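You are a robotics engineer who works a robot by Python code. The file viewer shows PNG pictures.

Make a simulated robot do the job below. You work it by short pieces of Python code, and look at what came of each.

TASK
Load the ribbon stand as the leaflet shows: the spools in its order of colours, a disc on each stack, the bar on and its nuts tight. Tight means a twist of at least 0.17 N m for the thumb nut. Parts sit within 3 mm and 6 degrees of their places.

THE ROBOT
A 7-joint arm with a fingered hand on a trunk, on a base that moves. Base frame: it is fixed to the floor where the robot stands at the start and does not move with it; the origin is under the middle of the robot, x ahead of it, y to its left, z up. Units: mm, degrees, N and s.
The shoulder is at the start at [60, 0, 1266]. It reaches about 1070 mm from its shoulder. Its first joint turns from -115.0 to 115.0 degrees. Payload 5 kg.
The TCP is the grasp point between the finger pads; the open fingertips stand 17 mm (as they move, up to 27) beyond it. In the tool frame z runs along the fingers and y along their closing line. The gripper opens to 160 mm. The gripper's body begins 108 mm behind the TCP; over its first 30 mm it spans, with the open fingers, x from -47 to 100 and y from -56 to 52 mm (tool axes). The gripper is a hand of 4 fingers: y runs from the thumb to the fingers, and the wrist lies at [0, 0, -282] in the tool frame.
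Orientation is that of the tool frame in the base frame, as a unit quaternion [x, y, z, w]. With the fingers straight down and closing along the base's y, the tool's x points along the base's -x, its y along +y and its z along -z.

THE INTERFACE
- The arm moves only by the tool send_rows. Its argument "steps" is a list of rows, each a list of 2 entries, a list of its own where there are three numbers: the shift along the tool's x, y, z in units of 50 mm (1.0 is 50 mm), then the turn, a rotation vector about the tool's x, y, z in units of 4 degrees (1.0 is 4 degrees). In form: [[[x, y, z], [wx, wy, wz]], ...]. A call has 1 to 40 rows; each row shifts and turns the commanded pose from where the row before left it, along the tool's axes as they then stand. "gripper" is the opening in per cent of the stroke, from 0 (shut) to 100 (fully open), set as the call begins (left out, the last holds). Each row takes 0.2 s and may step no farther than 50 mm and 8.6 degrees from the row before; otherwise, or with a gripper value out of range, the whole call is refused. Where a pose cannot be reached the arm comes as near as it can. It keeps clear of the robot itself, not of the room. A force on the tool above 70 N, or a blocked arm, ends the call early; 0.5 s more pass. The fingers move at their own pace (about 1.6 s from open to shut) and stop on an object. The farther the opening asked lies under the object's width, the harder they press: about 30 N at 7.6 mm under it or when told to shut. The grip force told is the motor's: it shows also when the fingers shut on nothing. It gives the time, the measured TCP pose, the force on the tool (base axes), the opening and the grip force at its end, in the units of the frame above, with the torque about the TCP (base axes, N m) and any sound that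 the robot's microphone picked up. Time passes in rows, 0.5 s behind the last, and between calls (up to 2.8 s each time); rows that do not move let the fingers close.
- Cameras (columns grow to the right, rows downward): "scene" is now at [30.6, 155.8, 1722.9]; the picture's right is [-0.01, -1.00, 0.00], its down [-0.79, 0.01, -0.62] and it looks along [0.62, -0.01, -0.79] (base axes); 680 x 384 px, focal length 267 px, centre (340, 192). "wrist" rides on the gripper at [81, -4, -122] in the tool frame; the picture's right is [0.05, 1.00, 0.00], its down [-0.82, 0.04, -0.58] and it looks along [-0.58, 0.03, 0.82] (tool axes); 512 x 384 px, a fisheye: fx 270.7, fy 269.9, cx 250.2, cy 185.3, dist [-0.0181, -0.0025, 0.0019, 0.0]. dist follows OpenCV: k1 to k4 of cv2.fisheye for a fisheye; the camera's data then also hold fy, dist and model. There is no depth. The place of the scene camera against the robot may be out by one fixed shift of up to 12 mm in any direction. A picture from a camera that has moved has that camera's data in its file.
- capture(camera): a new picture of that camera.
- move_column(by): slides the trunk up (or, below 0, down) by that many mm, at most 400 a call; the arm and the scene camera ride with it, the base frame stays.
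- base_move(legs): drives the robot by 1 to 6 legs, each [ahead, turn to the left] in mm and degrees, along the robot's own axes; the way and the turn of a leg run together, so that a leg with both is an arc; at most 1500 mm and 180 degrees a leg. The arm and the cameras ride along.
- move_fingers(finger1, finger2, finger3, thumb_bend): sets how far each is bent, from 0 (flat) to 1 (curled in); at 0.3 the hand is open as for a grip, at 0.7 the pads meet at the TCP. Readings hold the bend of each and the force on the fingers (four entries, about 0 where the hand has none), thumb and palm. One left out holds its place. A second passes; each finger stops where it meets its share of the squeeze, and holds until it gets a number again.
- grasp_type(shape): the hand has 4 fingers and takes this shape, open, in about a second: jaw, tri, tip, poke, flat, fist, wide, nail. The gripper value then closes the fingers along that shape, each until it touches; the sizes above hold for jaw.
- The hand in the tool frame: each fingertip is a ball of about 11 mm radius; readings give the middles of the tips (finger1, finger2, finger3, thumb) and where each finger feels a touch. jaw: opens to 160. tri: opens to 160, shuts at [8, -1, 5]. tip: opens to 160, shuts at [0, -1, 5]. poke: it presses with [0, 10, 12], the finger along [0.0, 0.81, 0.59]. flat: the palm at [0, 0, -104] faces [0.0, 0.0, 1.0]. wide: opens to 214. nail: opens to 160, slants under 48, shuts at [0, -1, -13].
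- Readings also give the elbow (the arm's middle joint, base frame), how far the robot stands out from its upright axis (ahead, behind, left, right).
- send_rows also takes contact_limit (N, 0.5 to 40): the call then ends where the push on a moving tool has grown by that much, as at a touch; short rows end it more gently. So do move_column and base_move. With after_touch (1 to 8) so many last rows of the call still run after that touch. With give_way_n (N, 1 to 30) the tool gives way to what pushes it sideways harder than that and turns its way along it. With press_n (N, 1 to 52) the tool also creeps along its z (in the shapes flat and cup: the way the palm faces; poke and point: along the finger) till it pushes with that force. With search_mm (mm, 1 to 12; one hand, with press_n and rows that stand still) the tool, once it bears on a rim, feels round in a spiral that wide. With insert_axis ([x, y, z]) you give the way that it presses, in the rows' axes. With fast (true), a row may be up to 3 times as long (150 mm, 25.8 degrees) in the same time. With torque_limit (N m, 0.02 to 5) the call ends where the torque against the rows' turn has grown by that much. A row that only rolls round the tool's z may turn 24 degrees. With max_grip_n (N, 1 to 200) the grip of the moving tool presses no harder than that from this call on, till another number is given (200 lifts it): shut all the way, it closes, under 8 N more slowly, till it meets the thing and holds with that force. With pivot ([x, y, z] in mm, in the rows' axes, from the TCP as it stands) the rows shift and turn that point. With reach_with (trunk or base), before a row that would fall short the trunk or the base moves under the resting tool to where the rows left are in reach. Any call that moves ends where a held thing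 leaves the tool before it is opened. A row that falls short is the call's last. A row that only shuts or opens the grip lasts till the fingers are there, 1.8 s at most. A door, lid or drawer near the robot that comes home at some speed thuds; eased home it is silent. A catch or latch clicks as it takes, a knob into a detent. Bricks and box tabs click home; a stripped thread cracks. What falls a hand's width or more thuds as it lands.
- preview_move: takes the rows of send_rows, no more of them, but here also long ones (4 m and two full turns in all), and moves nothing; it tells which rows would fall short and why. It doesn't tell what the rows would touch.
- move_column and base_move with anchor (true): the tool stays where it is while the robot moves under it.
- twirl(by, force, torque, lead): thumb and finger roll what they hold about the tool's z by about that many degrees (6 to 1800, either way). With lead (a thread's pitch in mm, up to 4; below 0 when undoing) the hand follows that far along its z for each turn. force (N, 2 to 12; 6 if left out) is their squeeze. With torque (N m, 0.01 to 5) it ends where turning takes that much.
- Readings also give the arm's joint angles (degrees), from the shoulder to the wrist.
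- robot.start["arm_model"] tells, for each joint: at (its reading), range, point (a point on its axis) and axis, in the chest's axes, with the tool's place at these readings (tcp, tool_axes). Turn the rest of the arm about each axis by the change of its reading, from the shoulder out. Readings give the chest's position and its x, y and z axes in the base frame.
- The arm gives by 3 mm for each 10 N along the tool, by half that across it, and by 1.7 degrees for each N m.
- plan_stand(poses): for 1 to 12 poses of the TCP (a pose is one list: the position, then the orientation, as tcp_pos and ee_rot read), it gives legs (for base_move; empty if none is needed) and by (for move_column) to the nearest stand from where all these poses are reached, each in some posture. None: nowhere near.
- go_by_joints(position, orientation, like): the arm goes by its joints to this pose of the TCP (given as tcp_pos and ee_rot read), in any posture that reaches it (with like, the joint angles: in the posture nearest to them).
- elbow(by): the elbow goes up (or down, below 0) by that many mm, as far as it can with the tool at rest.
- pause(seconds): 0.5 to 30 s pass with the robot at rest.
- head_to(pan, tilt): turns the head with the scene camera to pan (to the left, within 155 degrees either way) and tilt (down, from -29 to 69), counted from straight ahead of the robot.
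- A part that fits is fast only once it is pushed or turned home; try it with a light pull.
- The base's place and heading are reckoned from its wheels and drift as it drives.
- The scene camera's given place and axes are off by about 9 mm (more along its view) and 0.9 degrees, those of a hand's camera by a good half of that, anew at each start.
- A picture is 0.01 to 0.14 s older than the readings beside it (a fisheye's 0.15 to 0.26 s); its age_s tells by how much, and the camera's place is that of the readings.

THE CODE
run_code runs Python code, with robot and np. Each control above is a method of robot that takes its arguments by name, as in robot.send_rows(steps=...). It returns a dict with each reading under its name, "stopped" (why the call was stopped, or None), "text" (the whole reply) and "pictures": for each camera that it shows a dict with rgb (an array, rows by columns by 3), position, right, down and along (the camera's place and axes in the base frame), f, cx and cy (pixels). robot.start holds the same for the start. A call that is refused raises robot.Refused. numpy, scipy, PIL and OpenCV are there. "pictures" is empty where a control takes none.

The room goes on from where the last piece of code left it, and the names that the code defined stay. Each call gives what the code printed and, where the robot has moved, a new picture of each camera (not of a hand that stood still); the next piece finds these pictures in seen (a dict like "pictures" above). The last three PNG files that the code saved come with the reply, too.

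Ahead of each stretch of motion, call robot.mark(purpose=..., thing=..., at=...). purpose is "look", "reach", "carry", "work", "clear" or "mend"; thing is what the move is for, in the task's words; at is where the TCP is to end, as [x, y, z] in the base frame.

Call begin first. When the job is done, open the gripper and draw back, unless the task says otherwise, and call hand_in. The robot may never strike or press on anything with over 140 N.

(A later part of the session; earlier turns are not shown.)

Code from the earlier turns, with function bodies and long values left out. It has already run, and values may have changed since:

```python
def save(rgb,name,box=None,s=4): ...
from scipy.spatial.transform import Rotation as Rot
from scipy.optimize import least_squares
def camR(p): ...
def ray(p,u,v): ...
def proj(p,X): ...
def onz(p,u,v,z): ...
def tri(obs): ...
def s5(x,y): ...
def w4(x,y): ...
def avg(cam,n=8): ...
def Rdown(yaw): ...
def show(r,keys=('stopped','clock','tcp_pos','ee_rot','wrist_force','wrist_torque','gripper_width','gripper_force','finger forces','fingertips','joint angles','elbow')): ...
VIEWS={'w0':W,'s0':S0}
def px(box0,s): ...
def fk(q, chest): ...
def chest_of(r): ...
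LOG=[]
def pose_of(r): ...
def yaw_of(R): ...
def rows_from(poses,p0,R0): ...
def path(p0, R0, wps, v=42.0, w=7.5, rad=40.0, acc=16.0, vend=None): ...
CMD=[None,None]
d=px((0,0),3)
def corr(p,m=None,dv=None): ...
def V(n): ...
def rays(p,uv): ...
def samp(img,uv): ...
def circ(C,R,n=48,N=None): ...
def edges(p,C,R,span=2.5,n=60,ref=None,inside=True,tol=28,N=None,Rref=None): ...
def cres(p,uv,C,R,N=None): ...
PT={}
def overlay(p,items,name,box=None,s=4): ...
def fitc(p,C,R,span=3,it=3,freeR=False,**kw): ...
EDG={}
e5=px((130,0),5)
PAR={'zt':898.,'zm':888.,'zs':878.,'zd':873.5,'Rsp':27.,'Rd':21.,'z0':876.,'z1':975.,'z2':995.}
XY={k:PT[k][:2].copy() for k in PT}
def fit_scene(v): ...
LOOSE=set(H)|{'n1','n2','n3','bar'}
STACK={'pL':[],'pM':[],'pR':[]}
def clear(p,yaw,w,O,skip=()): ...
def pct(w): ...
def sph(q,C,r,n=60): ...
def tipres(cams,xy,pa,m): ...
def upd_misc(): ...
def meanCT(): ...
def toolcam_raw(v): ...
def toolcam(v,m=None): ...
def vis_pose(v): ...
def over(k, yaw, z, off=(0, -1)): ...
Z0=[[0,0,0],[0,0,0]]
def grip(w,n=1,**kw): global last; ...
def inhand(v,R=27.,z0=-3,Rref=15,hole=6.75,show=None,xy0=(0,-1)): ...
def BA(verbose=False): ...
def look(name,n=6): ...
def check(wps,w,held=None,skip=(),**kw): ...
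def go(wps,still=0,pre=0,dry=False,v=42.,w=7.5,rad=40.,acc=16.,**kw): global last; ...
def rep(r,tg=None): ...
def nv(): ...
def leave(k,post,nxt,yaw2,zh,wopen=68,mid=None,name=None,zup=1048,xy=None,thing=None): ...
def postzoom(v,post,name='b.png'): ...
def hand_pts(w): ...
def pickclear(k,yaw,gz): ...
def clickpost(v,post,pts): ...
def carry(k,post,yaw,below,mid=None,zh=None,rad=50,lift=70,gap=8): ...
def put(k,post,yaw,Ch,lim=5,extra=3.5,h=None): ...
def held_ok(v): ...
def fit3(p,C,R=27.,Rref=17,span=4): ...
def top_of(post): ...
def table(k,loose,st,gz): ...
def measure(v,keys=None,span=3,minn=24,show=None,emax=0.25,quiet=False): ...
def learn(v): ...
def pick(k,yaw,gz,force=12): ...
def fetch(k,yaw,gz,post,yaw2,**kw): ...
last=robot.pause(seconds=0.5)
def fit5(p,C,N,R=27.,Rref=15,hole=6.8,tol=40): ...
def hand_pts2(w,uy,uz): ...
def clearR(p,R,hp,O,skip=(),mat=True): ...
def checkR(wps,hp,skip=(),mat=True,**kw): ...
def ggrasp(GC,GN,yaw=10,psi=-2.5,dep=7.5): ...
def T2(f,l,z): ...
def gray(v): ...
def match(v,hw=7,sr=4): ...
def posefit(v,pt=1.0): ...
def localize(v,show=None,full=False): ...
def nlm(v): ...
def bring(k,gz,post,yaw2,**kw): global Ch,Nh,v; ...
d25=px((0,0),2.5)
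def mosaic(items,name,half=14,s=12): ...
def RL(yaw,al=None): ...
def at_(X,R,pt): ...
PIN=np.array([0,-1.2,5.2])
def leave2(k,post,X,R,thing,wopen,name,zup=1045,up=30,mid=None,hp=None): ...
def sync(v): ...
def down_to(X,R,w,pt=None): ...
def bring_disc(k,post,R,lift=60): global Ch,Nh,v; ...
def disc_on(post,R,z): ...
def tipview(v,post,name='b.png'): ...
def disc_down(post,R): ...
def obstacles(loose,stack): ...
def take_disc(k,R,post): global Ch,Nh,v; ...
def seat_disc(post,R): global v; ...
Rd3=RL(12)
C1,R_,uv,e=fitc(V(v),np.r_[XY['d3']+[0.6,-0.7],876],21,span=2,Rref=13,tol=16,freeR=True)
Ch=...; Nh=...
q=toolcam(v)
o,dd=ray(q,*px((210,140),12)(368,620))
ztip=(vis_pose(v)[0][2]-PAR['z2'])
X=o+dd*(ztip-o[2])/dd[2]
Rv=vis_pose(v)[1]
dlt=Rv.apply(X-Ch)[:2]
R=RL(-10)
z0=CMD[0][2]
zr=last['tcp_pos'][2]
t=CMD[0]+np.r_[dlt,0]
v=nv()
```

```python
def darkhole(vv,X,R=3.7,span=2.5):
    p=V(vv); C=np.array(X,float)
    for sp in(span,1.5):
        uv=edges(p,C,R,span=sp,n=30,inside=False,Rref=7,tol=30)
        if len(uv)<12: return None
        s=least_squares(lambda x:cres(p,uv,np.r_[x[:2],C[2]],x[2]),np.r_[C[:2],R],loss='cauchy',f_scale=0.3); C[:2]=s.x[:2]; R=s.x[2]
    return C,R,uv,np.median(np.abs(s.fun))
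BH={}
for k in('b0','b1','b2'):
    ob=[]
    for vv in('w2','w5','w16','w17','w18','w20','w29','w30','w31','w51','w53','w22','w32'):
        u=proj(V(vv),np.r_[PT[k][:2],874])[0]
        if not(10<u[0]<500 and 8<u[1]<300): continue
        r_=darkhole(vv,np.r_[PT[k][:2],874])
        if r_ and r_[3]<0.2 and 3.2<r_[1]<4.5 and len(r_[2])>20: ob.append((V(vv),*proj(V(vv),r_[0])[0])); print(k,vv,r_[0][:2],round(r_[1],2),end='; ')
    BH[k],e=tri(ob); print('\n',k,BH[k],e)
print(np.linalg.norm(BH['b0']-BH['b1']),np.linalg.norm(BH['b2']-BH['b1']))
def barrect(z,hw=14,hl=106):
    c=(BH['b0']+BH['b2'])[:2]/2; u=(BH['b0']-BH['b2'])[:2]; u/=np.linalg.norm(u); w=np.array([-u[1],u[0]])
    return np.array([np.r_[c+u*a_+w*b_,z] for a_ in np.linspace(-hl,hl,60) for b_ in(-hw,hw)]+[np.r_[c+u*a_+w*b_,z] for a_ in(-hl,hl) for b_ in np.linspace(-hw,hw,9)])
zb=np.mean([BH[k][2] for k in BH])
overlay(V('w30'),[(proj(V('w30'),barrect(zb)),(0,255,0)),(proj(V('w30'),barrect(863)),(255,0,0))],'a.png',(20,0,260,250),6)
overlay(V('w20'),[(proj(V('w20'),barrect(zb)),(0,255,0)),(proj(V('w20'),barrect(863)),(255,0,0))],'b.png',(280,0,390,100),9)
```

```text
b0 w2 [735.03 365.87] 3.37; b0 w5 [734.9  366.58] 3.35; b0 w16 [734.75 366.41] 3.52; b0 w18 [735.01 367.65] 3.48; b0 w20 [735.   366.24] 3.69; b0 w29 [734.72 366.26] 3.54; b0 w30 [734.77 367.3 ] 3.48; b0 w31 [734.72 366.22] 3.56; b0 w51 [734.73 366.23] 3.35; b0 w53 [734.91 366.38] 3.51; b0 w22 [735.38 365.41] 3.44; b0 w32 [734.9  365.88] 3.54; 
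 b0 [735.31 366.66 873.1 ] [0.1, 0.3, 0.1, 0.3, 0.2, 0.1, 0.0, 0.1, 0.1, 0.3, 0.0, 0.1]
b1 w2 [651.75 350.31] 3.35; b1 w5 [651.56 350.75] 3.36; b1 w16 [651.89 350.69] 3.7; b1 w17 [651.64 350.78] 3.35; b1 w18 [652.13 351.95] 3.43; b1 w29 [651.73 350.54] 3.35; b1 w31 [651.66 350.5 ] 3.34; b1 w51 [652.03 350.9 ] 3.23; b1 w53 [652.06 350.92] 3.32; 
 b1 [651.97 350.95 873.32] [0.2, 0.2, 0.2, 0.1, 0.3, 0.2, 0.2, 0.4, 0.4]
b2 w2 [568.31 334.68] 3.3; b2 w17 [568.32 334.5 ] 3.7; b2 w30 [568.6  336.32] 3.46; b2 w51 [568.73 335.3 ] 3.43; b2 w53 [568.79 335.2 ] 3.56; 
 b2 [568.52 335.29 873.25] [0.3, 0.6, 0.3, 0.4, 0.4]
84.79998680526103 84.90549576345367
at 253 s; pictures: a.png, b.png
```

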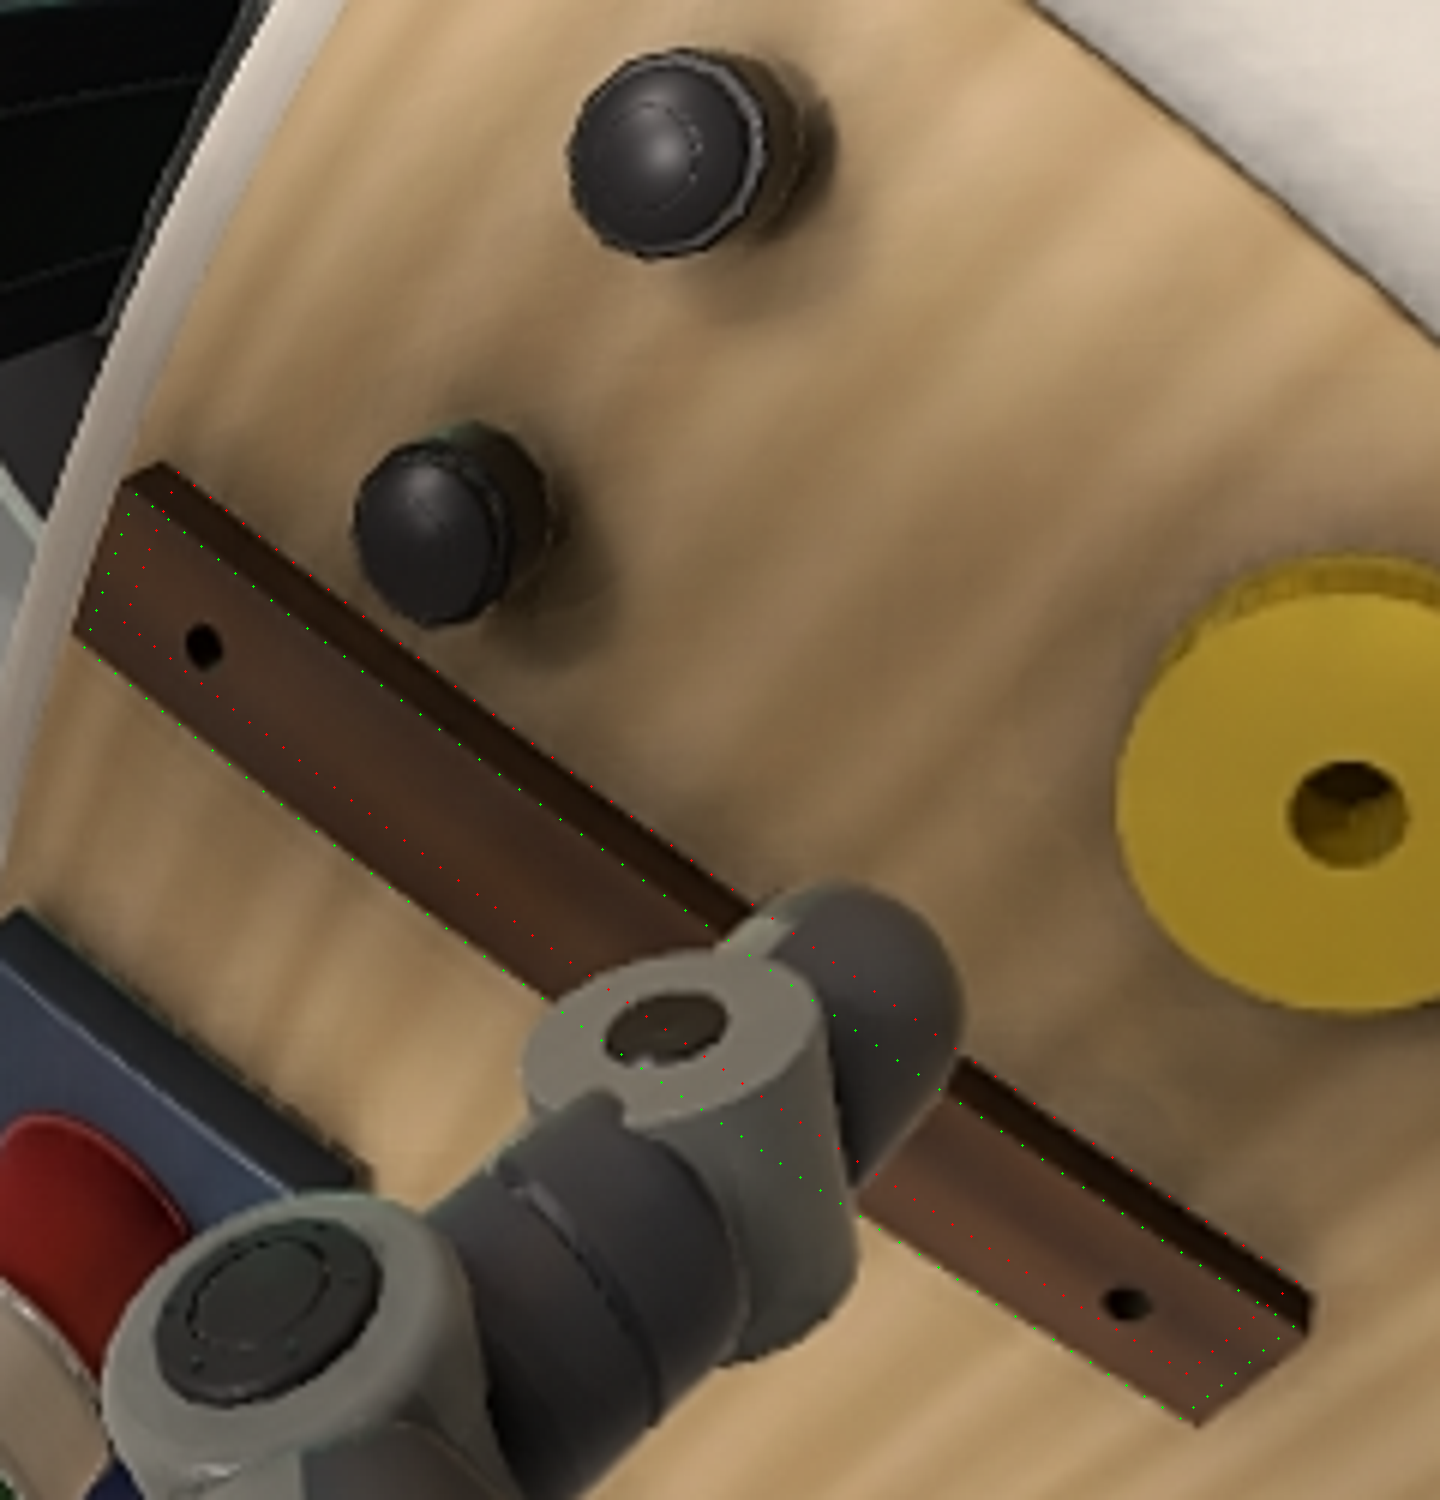

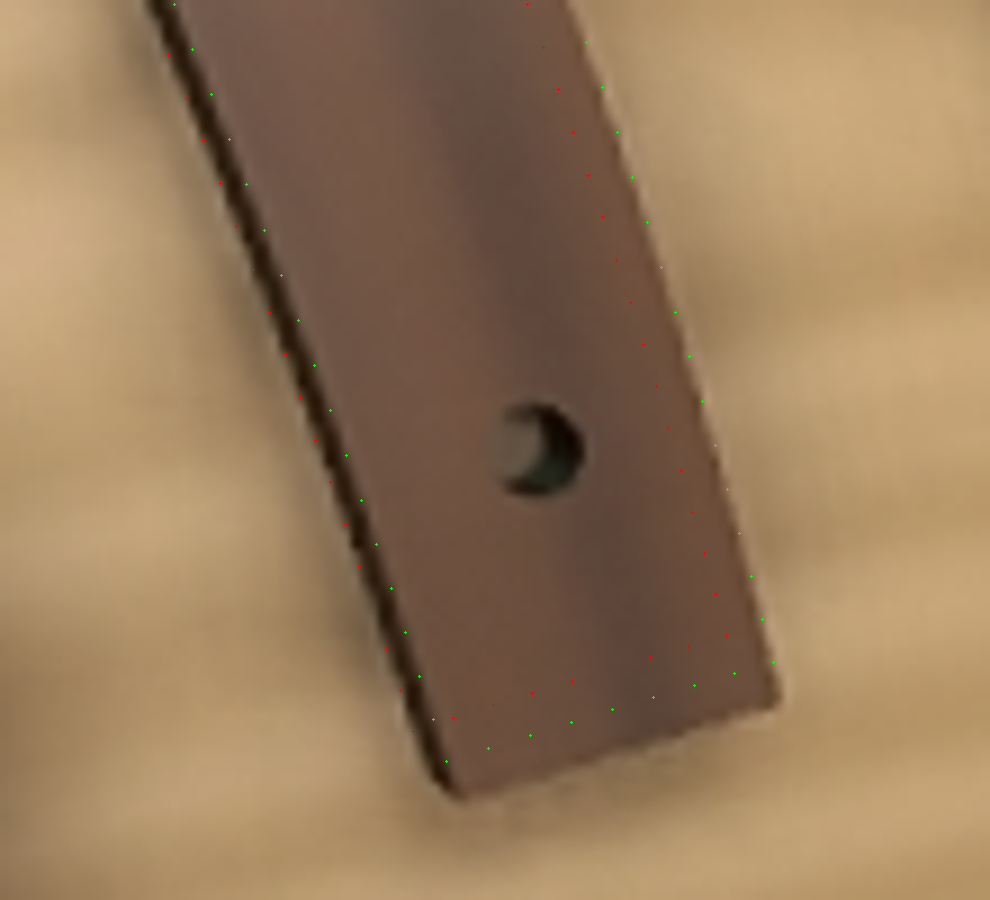

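```python
for k in BH: PT[k]=BH[k].copy()
for k,obs in {'n1':[('w30',px((20,0),6)(664,155)),('w53',d25(1098,181)),('w2',e5(1693,398))],'n2':[('w30',px((20,0),6)(432,535)),('w53',d25(997,198)),('w2',e5(1571,350))],'n3':[('w2',d(881,580)),('w24',d25(1183,207)),('w7',d(1244,372)),('w20',d25(479,520))]}.items():
    X,e=tri([(V(vv),*uv) for vv,uv in obs]); print(k,X,e); PT[k]=X
ub=(BH['b0']-BH['b2'])[:2]; ybar=np.degrees(np.arctan2(ub[1],ub[0])); BC=(BH['b0']+BH['b1']+BH['b2'])/3; print(ybar,BC)
Rb=RL(ybar,-2.5); tb=at_(np.r_[BC[:2],876],Rb,PIN)
for uy,uz in((122,-12),(108,-3),(94,4)): print(clearR(tb,Rb,hand_pts2(40 if uy>110 else 24,uy,uz),obstacles(LOOSE,STACK),('bar',),mat=False))
v=leave2('d3','pL',np.r_[BC[:2],876],Rb,'bar',50,'disc',up=28)
```

```text
n1 [578.58 434.61 876.79] [0.5, 0.6, 0.2]
n2 [588.16 379.62 877.64] [0.3, 0.8, 0.6]
n3 [840.32 232.86 875.89] [1.2, 0.3, 0.7, 0.6]
10.651917417672056 [651.93 350.96 873.22]
(19.0, 'n1')
(7.6, 'n1')
(3.5, 'n1')
path clearance ((17.5, 'pMs'), array([ 606.14,  220.02, 1000.07]))
t254.7 stop=None tcp=[606.5 219.1 995.1] yaw=-10.1 tilt=[0.54 2.25] F=[-0.02, -0.04, 0.31] T=[0.02, -0.01, 0.0] w=49.4 ff=[0.0, 0.0, 0.0, 0.1, 0.1, 0.1] q=[-22.1, 8.6, -7.6, 130.3, -7.7, 46.4, -68.7] elb=[341.5, 86.1, 1546.8]
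[[30.1, 122.6, -15.0], [-0.5, 35.0, 6.9], [-30.6, 122.0, -12.0], [0.3, -37.9, 4.5]] ['chest axes: [[0.9784, 0.2066, 0.0], [-0.2066, 0.9784, -0.0001], [0.0, 0.0001, 1.0]]', 'head pan, tilt: [-0.5, 51.9]']
t257.3 stop=None tcp=[650.1 349.4 908.7] yaw=11.2 tilt=[-0.68  2.24] F=[0.06, 0.48, -0.2] T=[0.02, -0.01, -0.01] w=49.5 ff=[0.0, 0.1, 0.1, 0.1, 0.0, 0.0] q=[-24.9, 30.8, 0.8, 112.9, -7.4, 41.2, -76.8] elb=[444.3, 172.4, 1481.1] err=[-1.65 -2.52 -0.55]

w55 DV [-0.08 -0.87 -1.47 -0.04  0.06  0.  ] sd [0.31 0.43 0.79] feats {12: (-0.0, 0.0)} 4
vis [650.28 348.64 906.72] yaw 11.27 tilt [-0.7   2.28] vis-read [ 0.18 -0.76 -1.98] vis-cmd [-1.47 -3.28 -2.52]
at 257 s; pictures: scene, wrist, a.png
```

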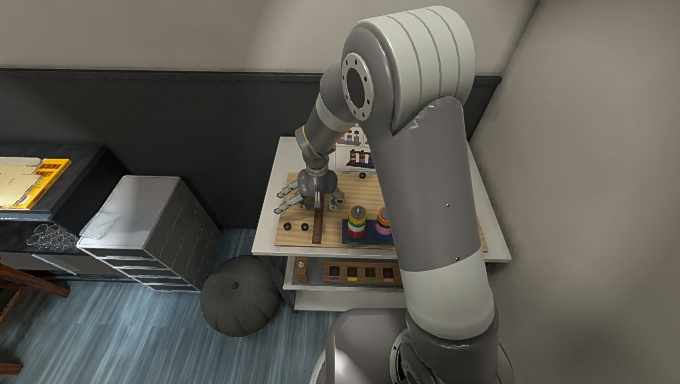

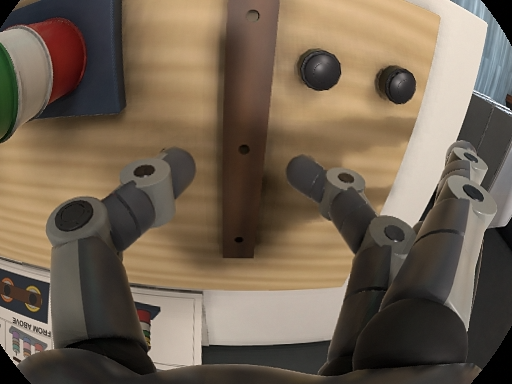

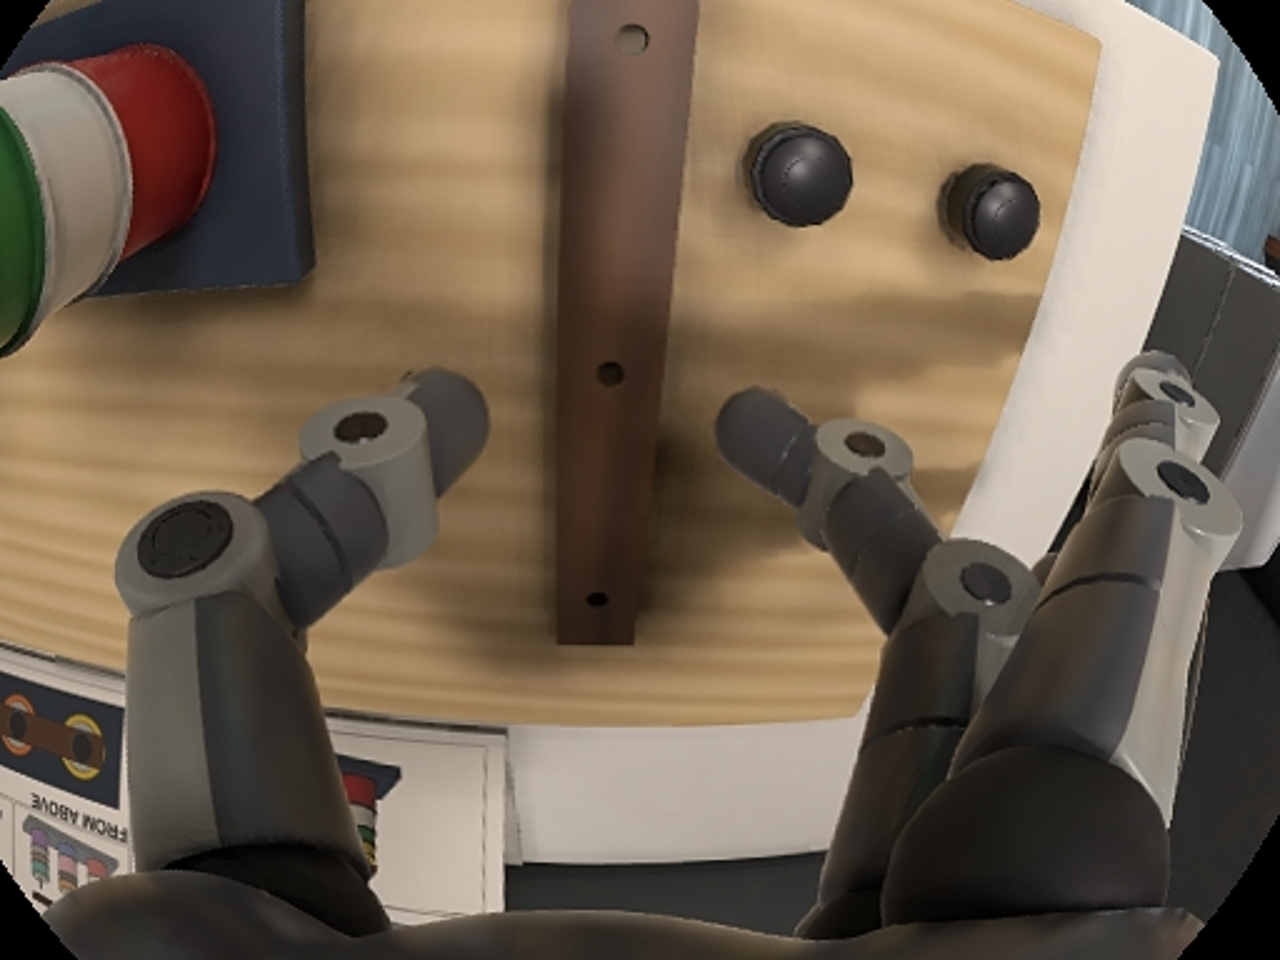

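```python
def ledges(p,A,B,n,outdir,span=3,thr=12):
    t=np.linspace(0,1,n)[:,None]; X=A*(1-t)+B*t; uv=proj(p,X); tg=proj(p,X+(B-A)*1e-3)-uv; nr=np.c_[tg[:,1],-tg[:,0]]; nr/=np.linalg.norm(nr,axis=1)[:,None]
    nr*=np.sign(((proj(p,X+outdir)-uv)*nr).sum(1))[:,None]
    s=np.arange(-span-2,span+2.01,0.25); pr=samp(p['rgb'],uv[:,None]+s[None,:,None]*nr[:,None]); out=[]
    for i in range(n):
        if not(3<uv[i,0]<508 and 3<uv[i,1]<360): continue
        g=np.linalg.norm(pr[i,4:]-pr[i,:-4],axis=1); sg=s[2:-2]
        def brown(c): return c[0]>c[1]*1.12 and c[0]>c[2]*1.2 and c[0]<150 and c[1]<0.8*c[0]+3
        ok=[j for j in range(6,len(g)-4) if g[j]>=g[j-1] and g[j]>=g[j+1] and g[j]>thr and brown(pr[i,j-6])]
        if not ok: continue
        j=max(ok,key=lambda j:g[j]); w=np.clip(g[j-4:j+5]-0.5*g[j],0,None); out.append(uv[i]+nr[i]*(w@sg[j-4:j+5]/w.sum()))
    return np.array(out).reshape(-1,2)
def lres(p,uv,A,B):
    if not len(uv): return np.zeros(0)
    n=np.cross(A-p['position'],B-p['position']); n/=np.linalg.norm(n); return rays(p,uv)@n*p['f']
BW=[14.]
def barfit(q,c,R,show=None,spans=(5,3,1.5,1.5),holes=(85,0,-85),rollsd=3.):
    c=np.array(c,float); R0=R; hw=BW[0]
    for span in spans:
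        N=R.apply([0,0,1]); L=lambda a_,b_:c+R.apply([a_,b_,0])
        E=[ledges(q,L(-105,s*hw),L(105,s*hw),70,R.apply([0,s,0]),span) for s in(-1,1)]
        Ee=ledges(q,L(-109,-11),L(-109,11),8,R.apply([-1,0,0]),span)
        Hs=[edges(q,L(x,0),3.5,span=min(span,3),n=30,inside=False,Rref=7,tol=18,N=N) for x in holes]
        def f(x):
            c2=x[:3]; R2=R*Rot.from_rotvec(x[3:6]); L2=lambda a_,b_:c2+R2.apply([a_,b_,0]); N2=R2.apply([0,0,1])
            return np.concatenate([0.6*lres(q,E[i],L2(-105,s*x[6]),L2(105,s*x[6])) for i,s in enumerate((-1,1))]+[0.5*lres(q,Ee,L2(-109,-11),L2(-109,11))]+[cres(q,Hs[i],L2(xx,0),x[7],N2) for i,xx in enumerate(holes) if len(Hs[i])]+[[(x[6]-14)*1,(x[7]-3.5)*2,np.degrees((R0.inv()*R2).as_rotvec()[0])/rollsd*0.25]])
        s=least_squares(f,np.r_[c,0,0,0,hw,3.5],loss='cauchy',f_scale=0.25,x_scale=[1,1,1,.01,.01,.01,1,1]); c=s.x[:3]; R=R*Rot.from_rotvec(s.x[3:6]); hw=s.x[6]
    print('bar',c,'rot',np.degrees(R.as_rotvec()),'hw %.2f r %.2f'%tuple(s.x[6:]),[len(e) for e in E+[Ee]+Hs],'med',np.median(np.abs(s.fun)).round(2))
    if show: overlay(q,[(e,(0,255,0)) for e in E+[Ee]]+[(h,(255,255,0)) for h in Hs],show,(180,0,320,310),4.5)
    return c,R
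pv,Rv=vis_pose(v); RBW=Rdown(ybar)
cb,Rbt=barfit(toolcam(v),Rv.inv().apply(BC-pv),Rv.inv()*RBW,show='b.png')
print(pv+Rv.apply(cb)-BC,np.degrees((RBW.inv()*Rv*Rbt).as_rotvec()))
```

```text
bar [-1.99  0.19 33.58] rot [ 2.08 -0.15  0.49] hw 13.96 r 3.57 [47, 42, 8, 25, 30, 30] med 0.11
[-0.14 -0.41 -0.04] [-0.29  0.1  -0.13]
at 257 s; pictures: b.png
```

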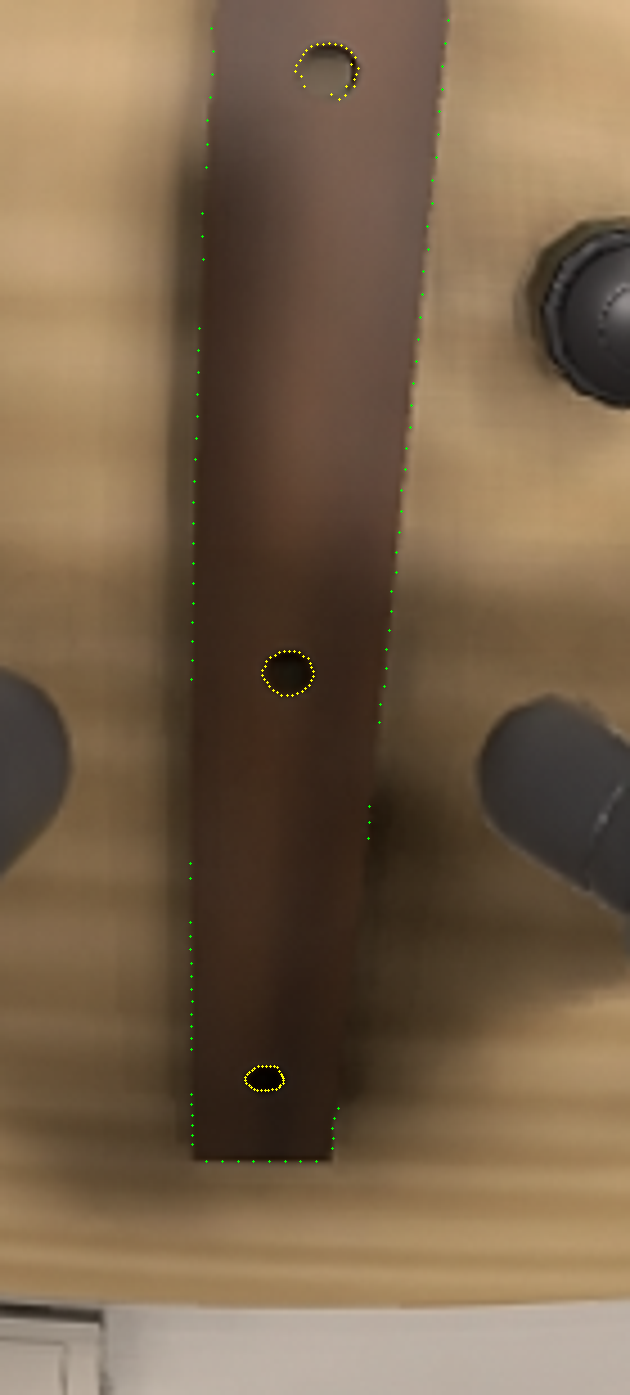

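```python
Rw=RBW*Rbt.inv(); CMD[0]=BC-Rw.apply(cb); CMD[1]=Rw
Rb=RL(ybar,-0.4); t=at_(np.r_[BC[:2],874.0],Rb,PIN)
go([(t+[0,0,12],Rb),(t,Rb)],v=4,acc=4,rad=4,contact_limit=2.5,gripper=pct(40),still=1); print(last['fingertips'])
v=nv(); look(v,6); cb,Rbt=barfit(toolcam(v),[0,-1,7.5],Rb.inv()*RBW)
Rw=RBW*Rbt.inv(); CMD[0]=BC-Rw.apply(cb); CMD[1]=Rw
if abs(cb[0])<3 and abs(cb[1]+1.2)<3 and cb[2]<8.3:
    grip(0,n=2,max_grip_n=8); print(last.get('touch'))
    if min(last['finger forces'][1],last['finger forces'][4])>3:
        robot.mark(purpose='carry',thing='bar',at=[*XY['pM'],1003])
        go([(CMD[0]+[0,0,30],CMD[1])],v=8,acc=5); print(last['fingertips'],last.get('touch'))
        v=nv(); look(v,6); cb,Rbt=barfit(toolcam(v),cb,Rbt,show='b.png')
```

```text
t259.3 stop=None tcp=[651.9 353.7 881.3] yaw=10.8 tilt=[-0.08  0.8 ] F=[1.0, 0.1, 0.3] T=[-0.02, 0.0, 0.02] w=38.5 ff=[0.0, 0.0, 0.0, 0.0, 0.1, 0.0] q=[-27.1, 34.2, -0.3, 111.8, -8.3, 38.8, -73.3] elb=[454.9, 191.0, 1469.1] err=[0.18 1.59 2.09]
[[30.6, 124.5, -14.2], [0.0, 30.1, 6.3], [-29.6, 124.7, -15.2], [-0.1, -33.9, 4.7]]
bar [-0.28 -2.89  8.85] rot [-0.61 -0.06  0.07] hw 14.02 r 3.58 [59, 49, 8, 18, 30, 30] med 0.13
at 259 s; pictures: scene, wrist
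```

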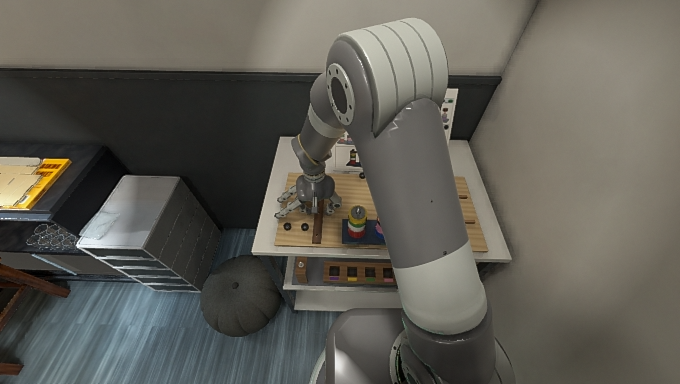

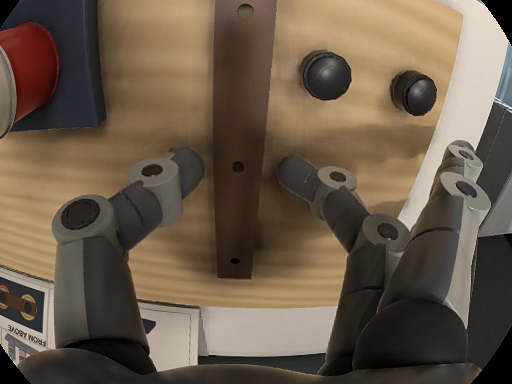

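```python
t=CMD[0]+CMD[1].apply([0,-1.4,3.5])
go([(t,Rb)],v=1.5,acc=1.5,contact_limit=2.0,still=1); print(last['fingertips'])
v=nv(); look(v,6); cb,Rbt=barfit(toolcam(v),[0,-1.5,7.5],Rb.inv()*RBW)
Rw=RBW*Rbt.inv(); CMD[0]=BC-Rw.apply(cb); CMD[1]=Rw
if abs(cb[0])<3 and abs(cb[1]+1.2)<3 and cb[2]<8.3:
    grip(0,n=2,max_grip_n=8); print(last.get('touch'))
    if min(last['finger forces'][1],last['finger forces'][4])>3:
        robot.mark(purpose='carry',thing='bar',at=[*XY['pM'],1003])
        go([(CMD[0]+[0,0,30],CMD[1])],v=8,acc=5); print(last['fingertips'],last.get('touch'))
        v=nv(); look(v,6); cb,Rbt=barfit(toolcam(v),cb,Rbt,show='b.png')
```

```text
t260.3 stop=stopped in row 2: the force on the tool changed by as much a tcp=[652.  353.3 881.2] yaw=10.9 tilt=[-0.08  0.8 ] F=[0.4, 0.2, 0.9] T=[-0.03, 0.01, 0.01] w=38.4 ff=[0.0, 0.0, 0.0, 0.0, 0.4, 0.0] q=[-27.1, 34.2, -0.4, 111.8, -8.4, 38.8, -73.3] elb=[454.9, 191.0, 1469.1] err=[0.62 0.86 2.64]
[[30.6, 124.5, -14.2], [0.0, 30.1, 6.3], [-29.6, 124.7, -15.2], [-0.8, -32.5, 4.2]]
bar [-0.22 -2.56  8.2 ] rot [1.75 0.14 0.12] hw 13.97 r 3.58 [59, 51, 8, 20, 30, 30] med 0.13
t262.0 stop=None tcp=[652.4 352.5 882.9] yaw=10.9 tilt=[0.03 0.92] F=[-0.18, 0.0, 1.64] T=[-0.03, -0.01, 0.01] w=20.7 ff=[0.1, 4.8, 0.0, 0.0, 5.0, 0.0] q=[-27.1, 34.1, -0.3, 111.8, -8.4, 38.9, -73.4] elb=[454.9, 189.6, 1470.7]
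[[29.7, 110.1, -2.7], [-0.7, 18.8, 5.8], [-30.1, 108.5, -2.0], [-0.2, -22.4, 3.7]] ['chest axes: [[0.9784, 0.2066, 0.0002], [-0.2066, 0.9784, -0.0001], [-0.0002, 0.0, 1.0]]', 'head pan, tilt: [-0.5, 51.9]']
[None, [0.4, 11.8, 11.7], None, [0.6, -16.0, 11.3]]
t263.2 stop=stopped in row 4: the held thing left the tool; the commande tcp=[649.8 352.2 893.3] yaw=10.7 tilt=[-0.09  0.91] F=[0.3, -0.8, 0.1] T=[-0.01, -0.01, -0.01] w=4.3 ff=[0.0, 0.0, 0.1, 0.1, 0.1, 0.0] q=[-26.9, 32.8, -0.2, 112.1, -8.9, 40.2, -73.6] elb=[448.0, 187.8, 1477.3] err=[ -1.46  -0.99 -18.19]
[[29.4, 123.9, -14.1], [0.5, 10.5, 6.3], [-30.3, 122.5, -14.3], [-0.4, -19.1, 4.0]] None
bar [-1.09 -3.32 13.78] rot [-4.3   0.35 -0.01] hw 13.03 r 3.48 [52, 38, 6, 20, 1, 0] med 0.1
at 263 s; pictures: scene, wrist, b.png
```

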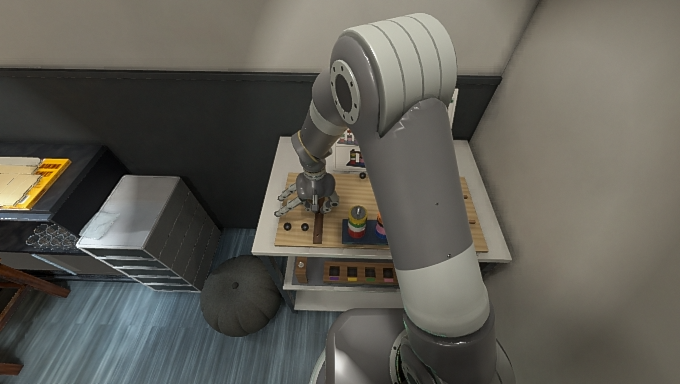

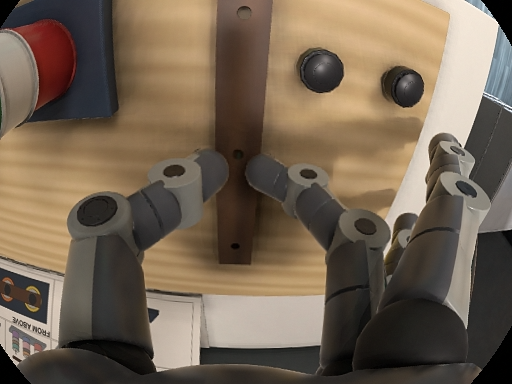

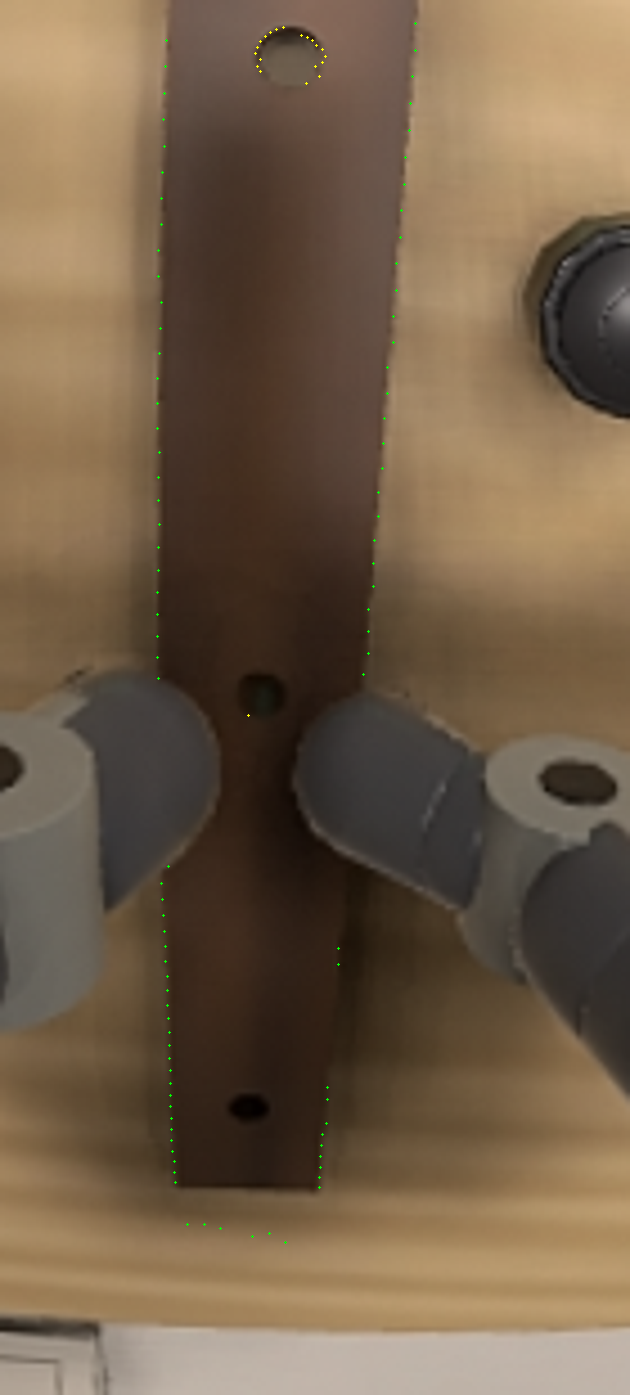

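```python
robot.mark(purpose='mend',thing='bar',at=[652,351,910])
CMD[0]=pose_of(last)[0]; CMD[1]=Rdown(ybar)
go([(np.r_[BC[:2],912],Rdown(ybar))],v=12,acc=8,gripper=pct(40))
last=robot.grasp_type(shape='nail'); rep(last); print(last['fingertips'])
grip(40,n=3,max_grip_n=200); print(last['bend'])
v=nv(); look(v,8); cb,Rbt=barfit(toolcam(v),[0,0,38.5],Rot.identity()); save(VIEWS[v]['rgb'],'b.png',(60,90,420,290),4.5)
print(robot.preview_move(steps=[Z0])['text'])
```

```text
t264.5 stop=None tcp=[653.3 350.1 910.8] yaw=10.8 tilt=[0.03 0.92] F=[0.4, 0.6, -0.2] T=[0.0, -0.01, -0.04] w=37.8 ff=[0.0, 0.1, 0.0, 0.0, 0.0, 0.0] q=[-26.5, 30.8, -0.1, 112.0, -9.7, 42.7, -74.6] elb=[441.7, 178.1, 1483.8] err=[ 1.37 -0.86 -1.2 ]
t265.4 stop=None tcp=[653.4 350.1 910.6] yaw=10.8 tilt=[-0.08  0.8 ] F=[0.3, 0.6, -0.4] T=[0.01, 0.05, -0.01] w=159.8 ff=[0.1, 0.1, 0.0, 0.0, 0.0, 0.0] q=[-26.5, 30.8, -0.1, 112.0, -9.7, 42.7, -74.6] elb=[441.7, 178.1, 1483.8]
[[29.4, 123.9, -14.1], [-0.5, 88.9, 7.5], [-30.5, 124.0, -14.5], [-0.2, -88.2, 5.6]]
t269.1 stop=None tcp=[653.3 350.1 910.7] yaw=10.8 tilt=[-0.08  0.8 ] F=[0.03, 0.11, 0.07] T=[0.01, 0.0, 0.02] w=39.0 ff=[0.0, 0.1, 0.0, 0.0, 0.0, 0.1] q=[-26.5, 30.8, -0.1, 112.0, -9.7, 42.7, -74.6] elb=[441.7, 178.1, 1483.8]
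[[30.1, 121.5, -12.4], [0.4, 29.9, -11.4], [-30.4, 124.5, -13.8], [-0.2, -32.9, -14.7]] ['chest axes: [[0.9784, 0.2066, -0.0001], [-0.2066, 0.9784, -0.0002], [0.0, 0.0002, 1.0]]', 'head pan, tilt: [-0.5, 51.9]']
[0.03, 0.64, 0.01, 0.5]
bar [ 1.01 -1.09 38.11] rot [ 1.15 -0.06 -0.08] hw 13.99 r 3.58 [62, 48, 8, 23, 30, 30] med 0.13
every row is in reach
fingertips at the last pose, as now bent (base frame): [[601.0, 464.0, 926.0], [648.0, 379.0, 924.0], [660.0, 477.0, 928.0], [660.0, 317.0, 926.0]]
at 269 s; pictures: scene, wrist, b.png
```

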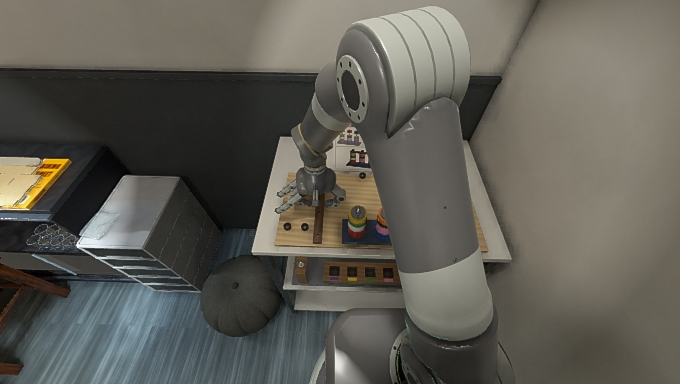

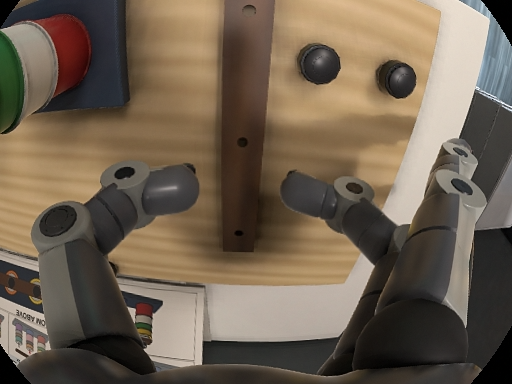

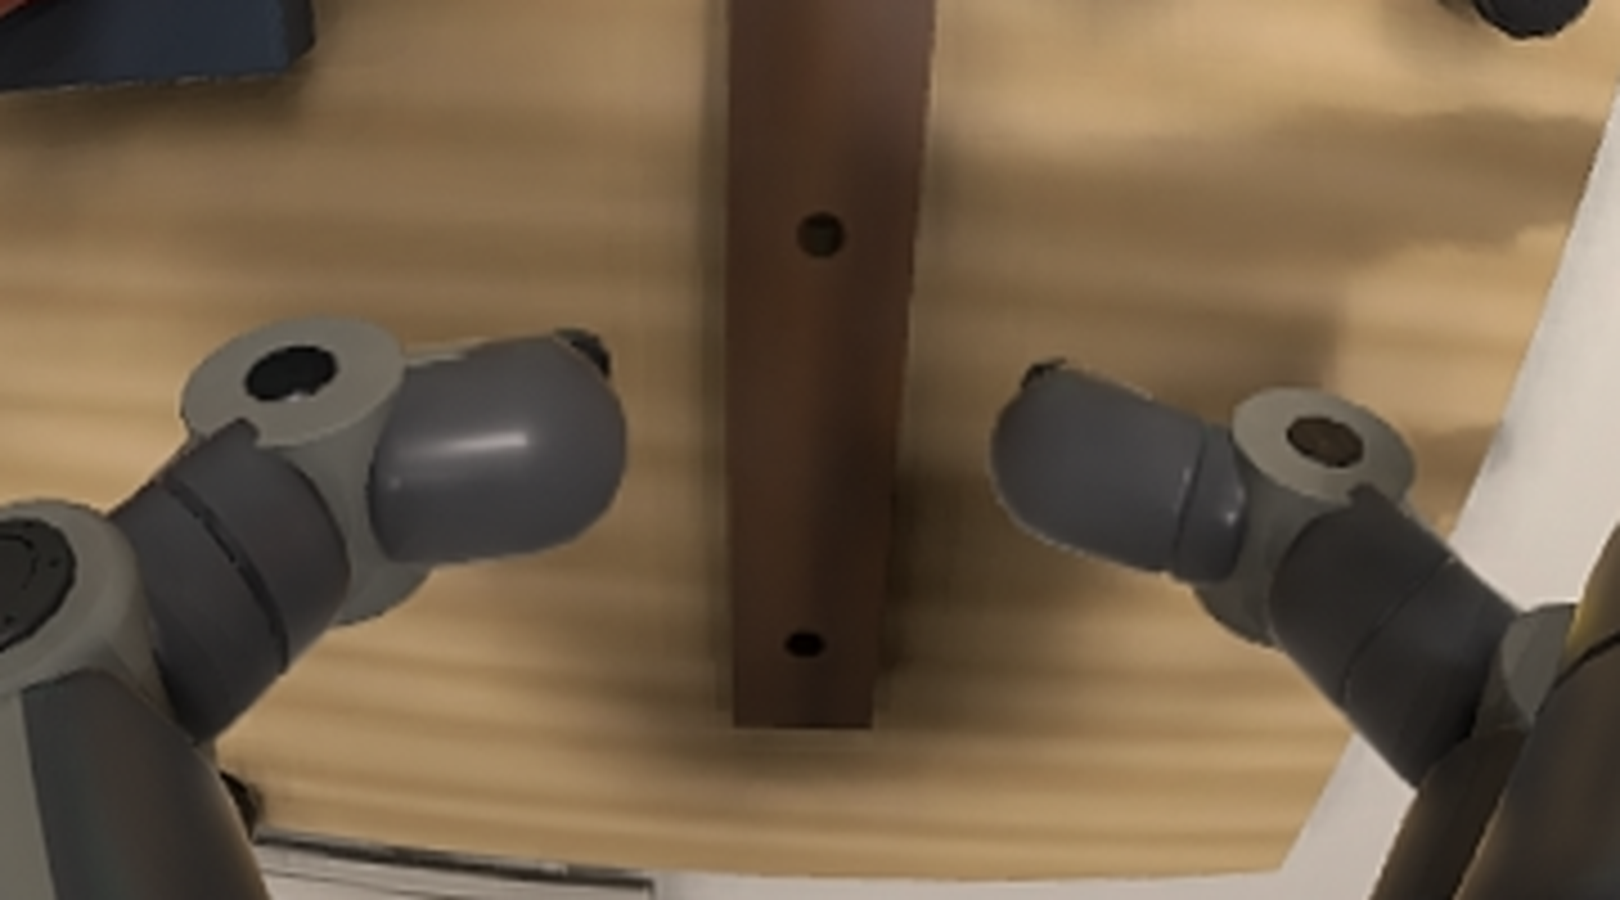

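```python
Rw=pose_of(last)[1]; CMD[0]=BC-Rw.apply(cb); CMD[1]=Rw; Rb=RL(ybar,-0.7)
t=at_(np.r_[BC[:2],867],Rb,[0,-1,-1.2])
go([(t+[0,0,10],Rb),(t,Rb)],v=5,acc=5,rad=3,contact_limit=3)
last=robot.send_rows(steps=[Z0]*7,press_n=3); LOG.append(last); rep(last); print(last['fingertips'],last.get('touch'))
v=nv(); look(v,6); cb,Rbt=barfit(toolcam(v),[0,-1,-11],Rot.identity(),holes=(0,-85),show='b.png')
```

```text
t271.4 stop=None tcp=[652.6 349.8 865.2] yaw=10.8 tilt=[-0.1   1.03] F=[0.6, 0.3, 0.3] T=[0.01, 0.01, -0.02] w=39.0 ff=[0.0, 0.1, 0.0, 0.1, 0.0, 0.0] q=[-26.2, 36.0, 0.3, 112.0, -8.4, 36.7, -72.6] elb=[463.5, 196.5, 1459.6] err=[ 0.85 -2.16 -0.61]
t273.0 stop=None tcp=[653.7 350.5 861.1] yaw=10.8 tilt=[0.14 0.93] F=[0.03, -0.36, 0.85] T=[-0.06, 0.01, 0.0] w=39.3 ff=[0.1, 0.6, 0.0, 0.1, 2.3, 0.0] q=[-26.2, 36.6, 0.3, 111.9, -8.3, 36.0, -72.4] elb=[465.5, 196.8, 1458.2]
[[30.1, 124.5, -15.0], [0.1, 30.3, -12.5], [-30.0, 123.1, -12.7], [-0.2, -32.9, -14.7]] [None, [2.9, 24.2, -1.1], None, [0.1, -32.5, -0.7]]
bar [  0.83  -0.78 -12.26] rot [ 0.67  0.09 -0.09] hw 13.99 r 3.57 [55, 38, 8, 30, 30] med 0.1
at 273 s; pictures: scene, wrist, b.png
```

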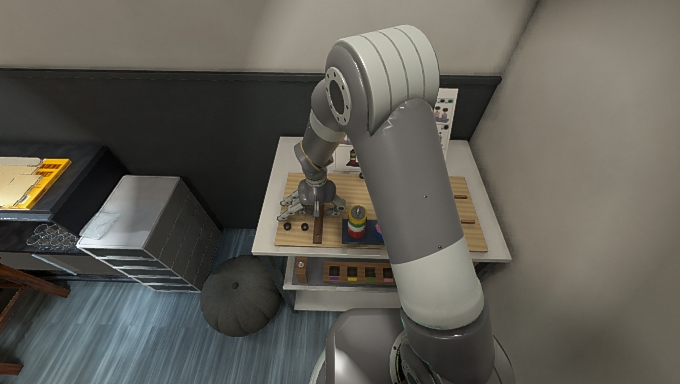

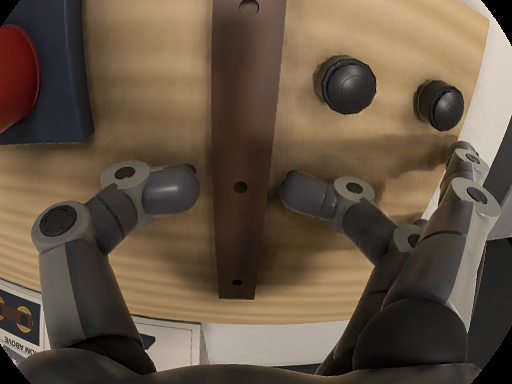

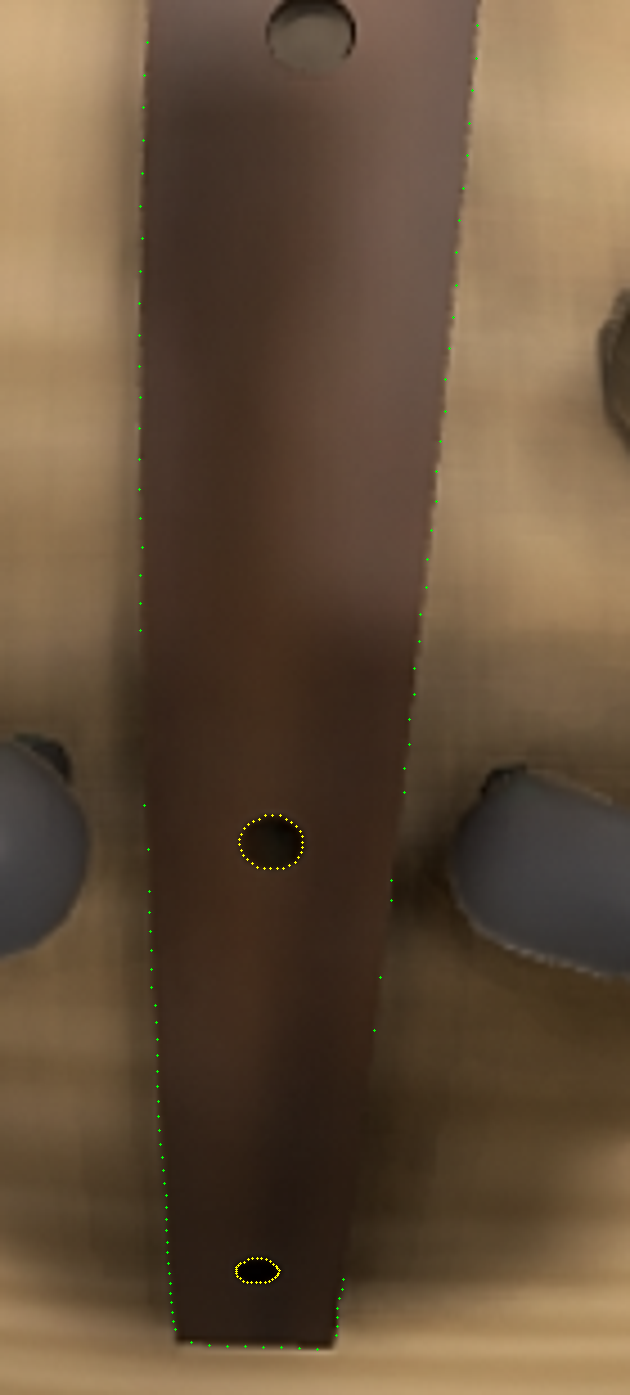

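```python
last=robot.send_rows(steps=[Z0]*3,gripper=0,max_grip_n=5,press_n=3); LOG.append(last); rep(last); print(last['fingertips'],last.get('touch'),last['gripper_force'])
v=nv(); look(v,6); cb,Rbt=barfit(toolcam(v),cb,Rbt,holes=(0,-85)); save(VIEWS[v]['rgb'],'b.png',(140,130,340,240),7)
```

```text
t274.1 stop=None tcp=[653.6 350.6 860.8] yaw=10.8 tilt=[0.14 0.93] F=[0.15, -0.55, 2.52] T=[-0.05, 0.0, 0.0] w=24.7 ff=[0.1, 1.6, 0.1, 0.1, 2.9, 0.0] q=[-26.2, 36.6, 0.3, 111.9, -8.3, 36.0, -72.4] elb=[467.3, 197.9, 1455.4]
[[30.1, 124.1, -14.3], [0.2, 20.7, -12.2], [-30.0, 123.1, -12.7], [-0.3, -27.1, -13.8]] [None, [0.4, 12.3, -10.8], None, [0.0, -21.5, -7.3]] 5.1
bar [  0.62  -2.41 -12.18] rot [ 1.14 -0.01 -0.02] hw 14.05 r 3.59 [51, 42, 8, 30, 30] med 0.13
at 274 s; pictures: scene, wrist, b.png
```

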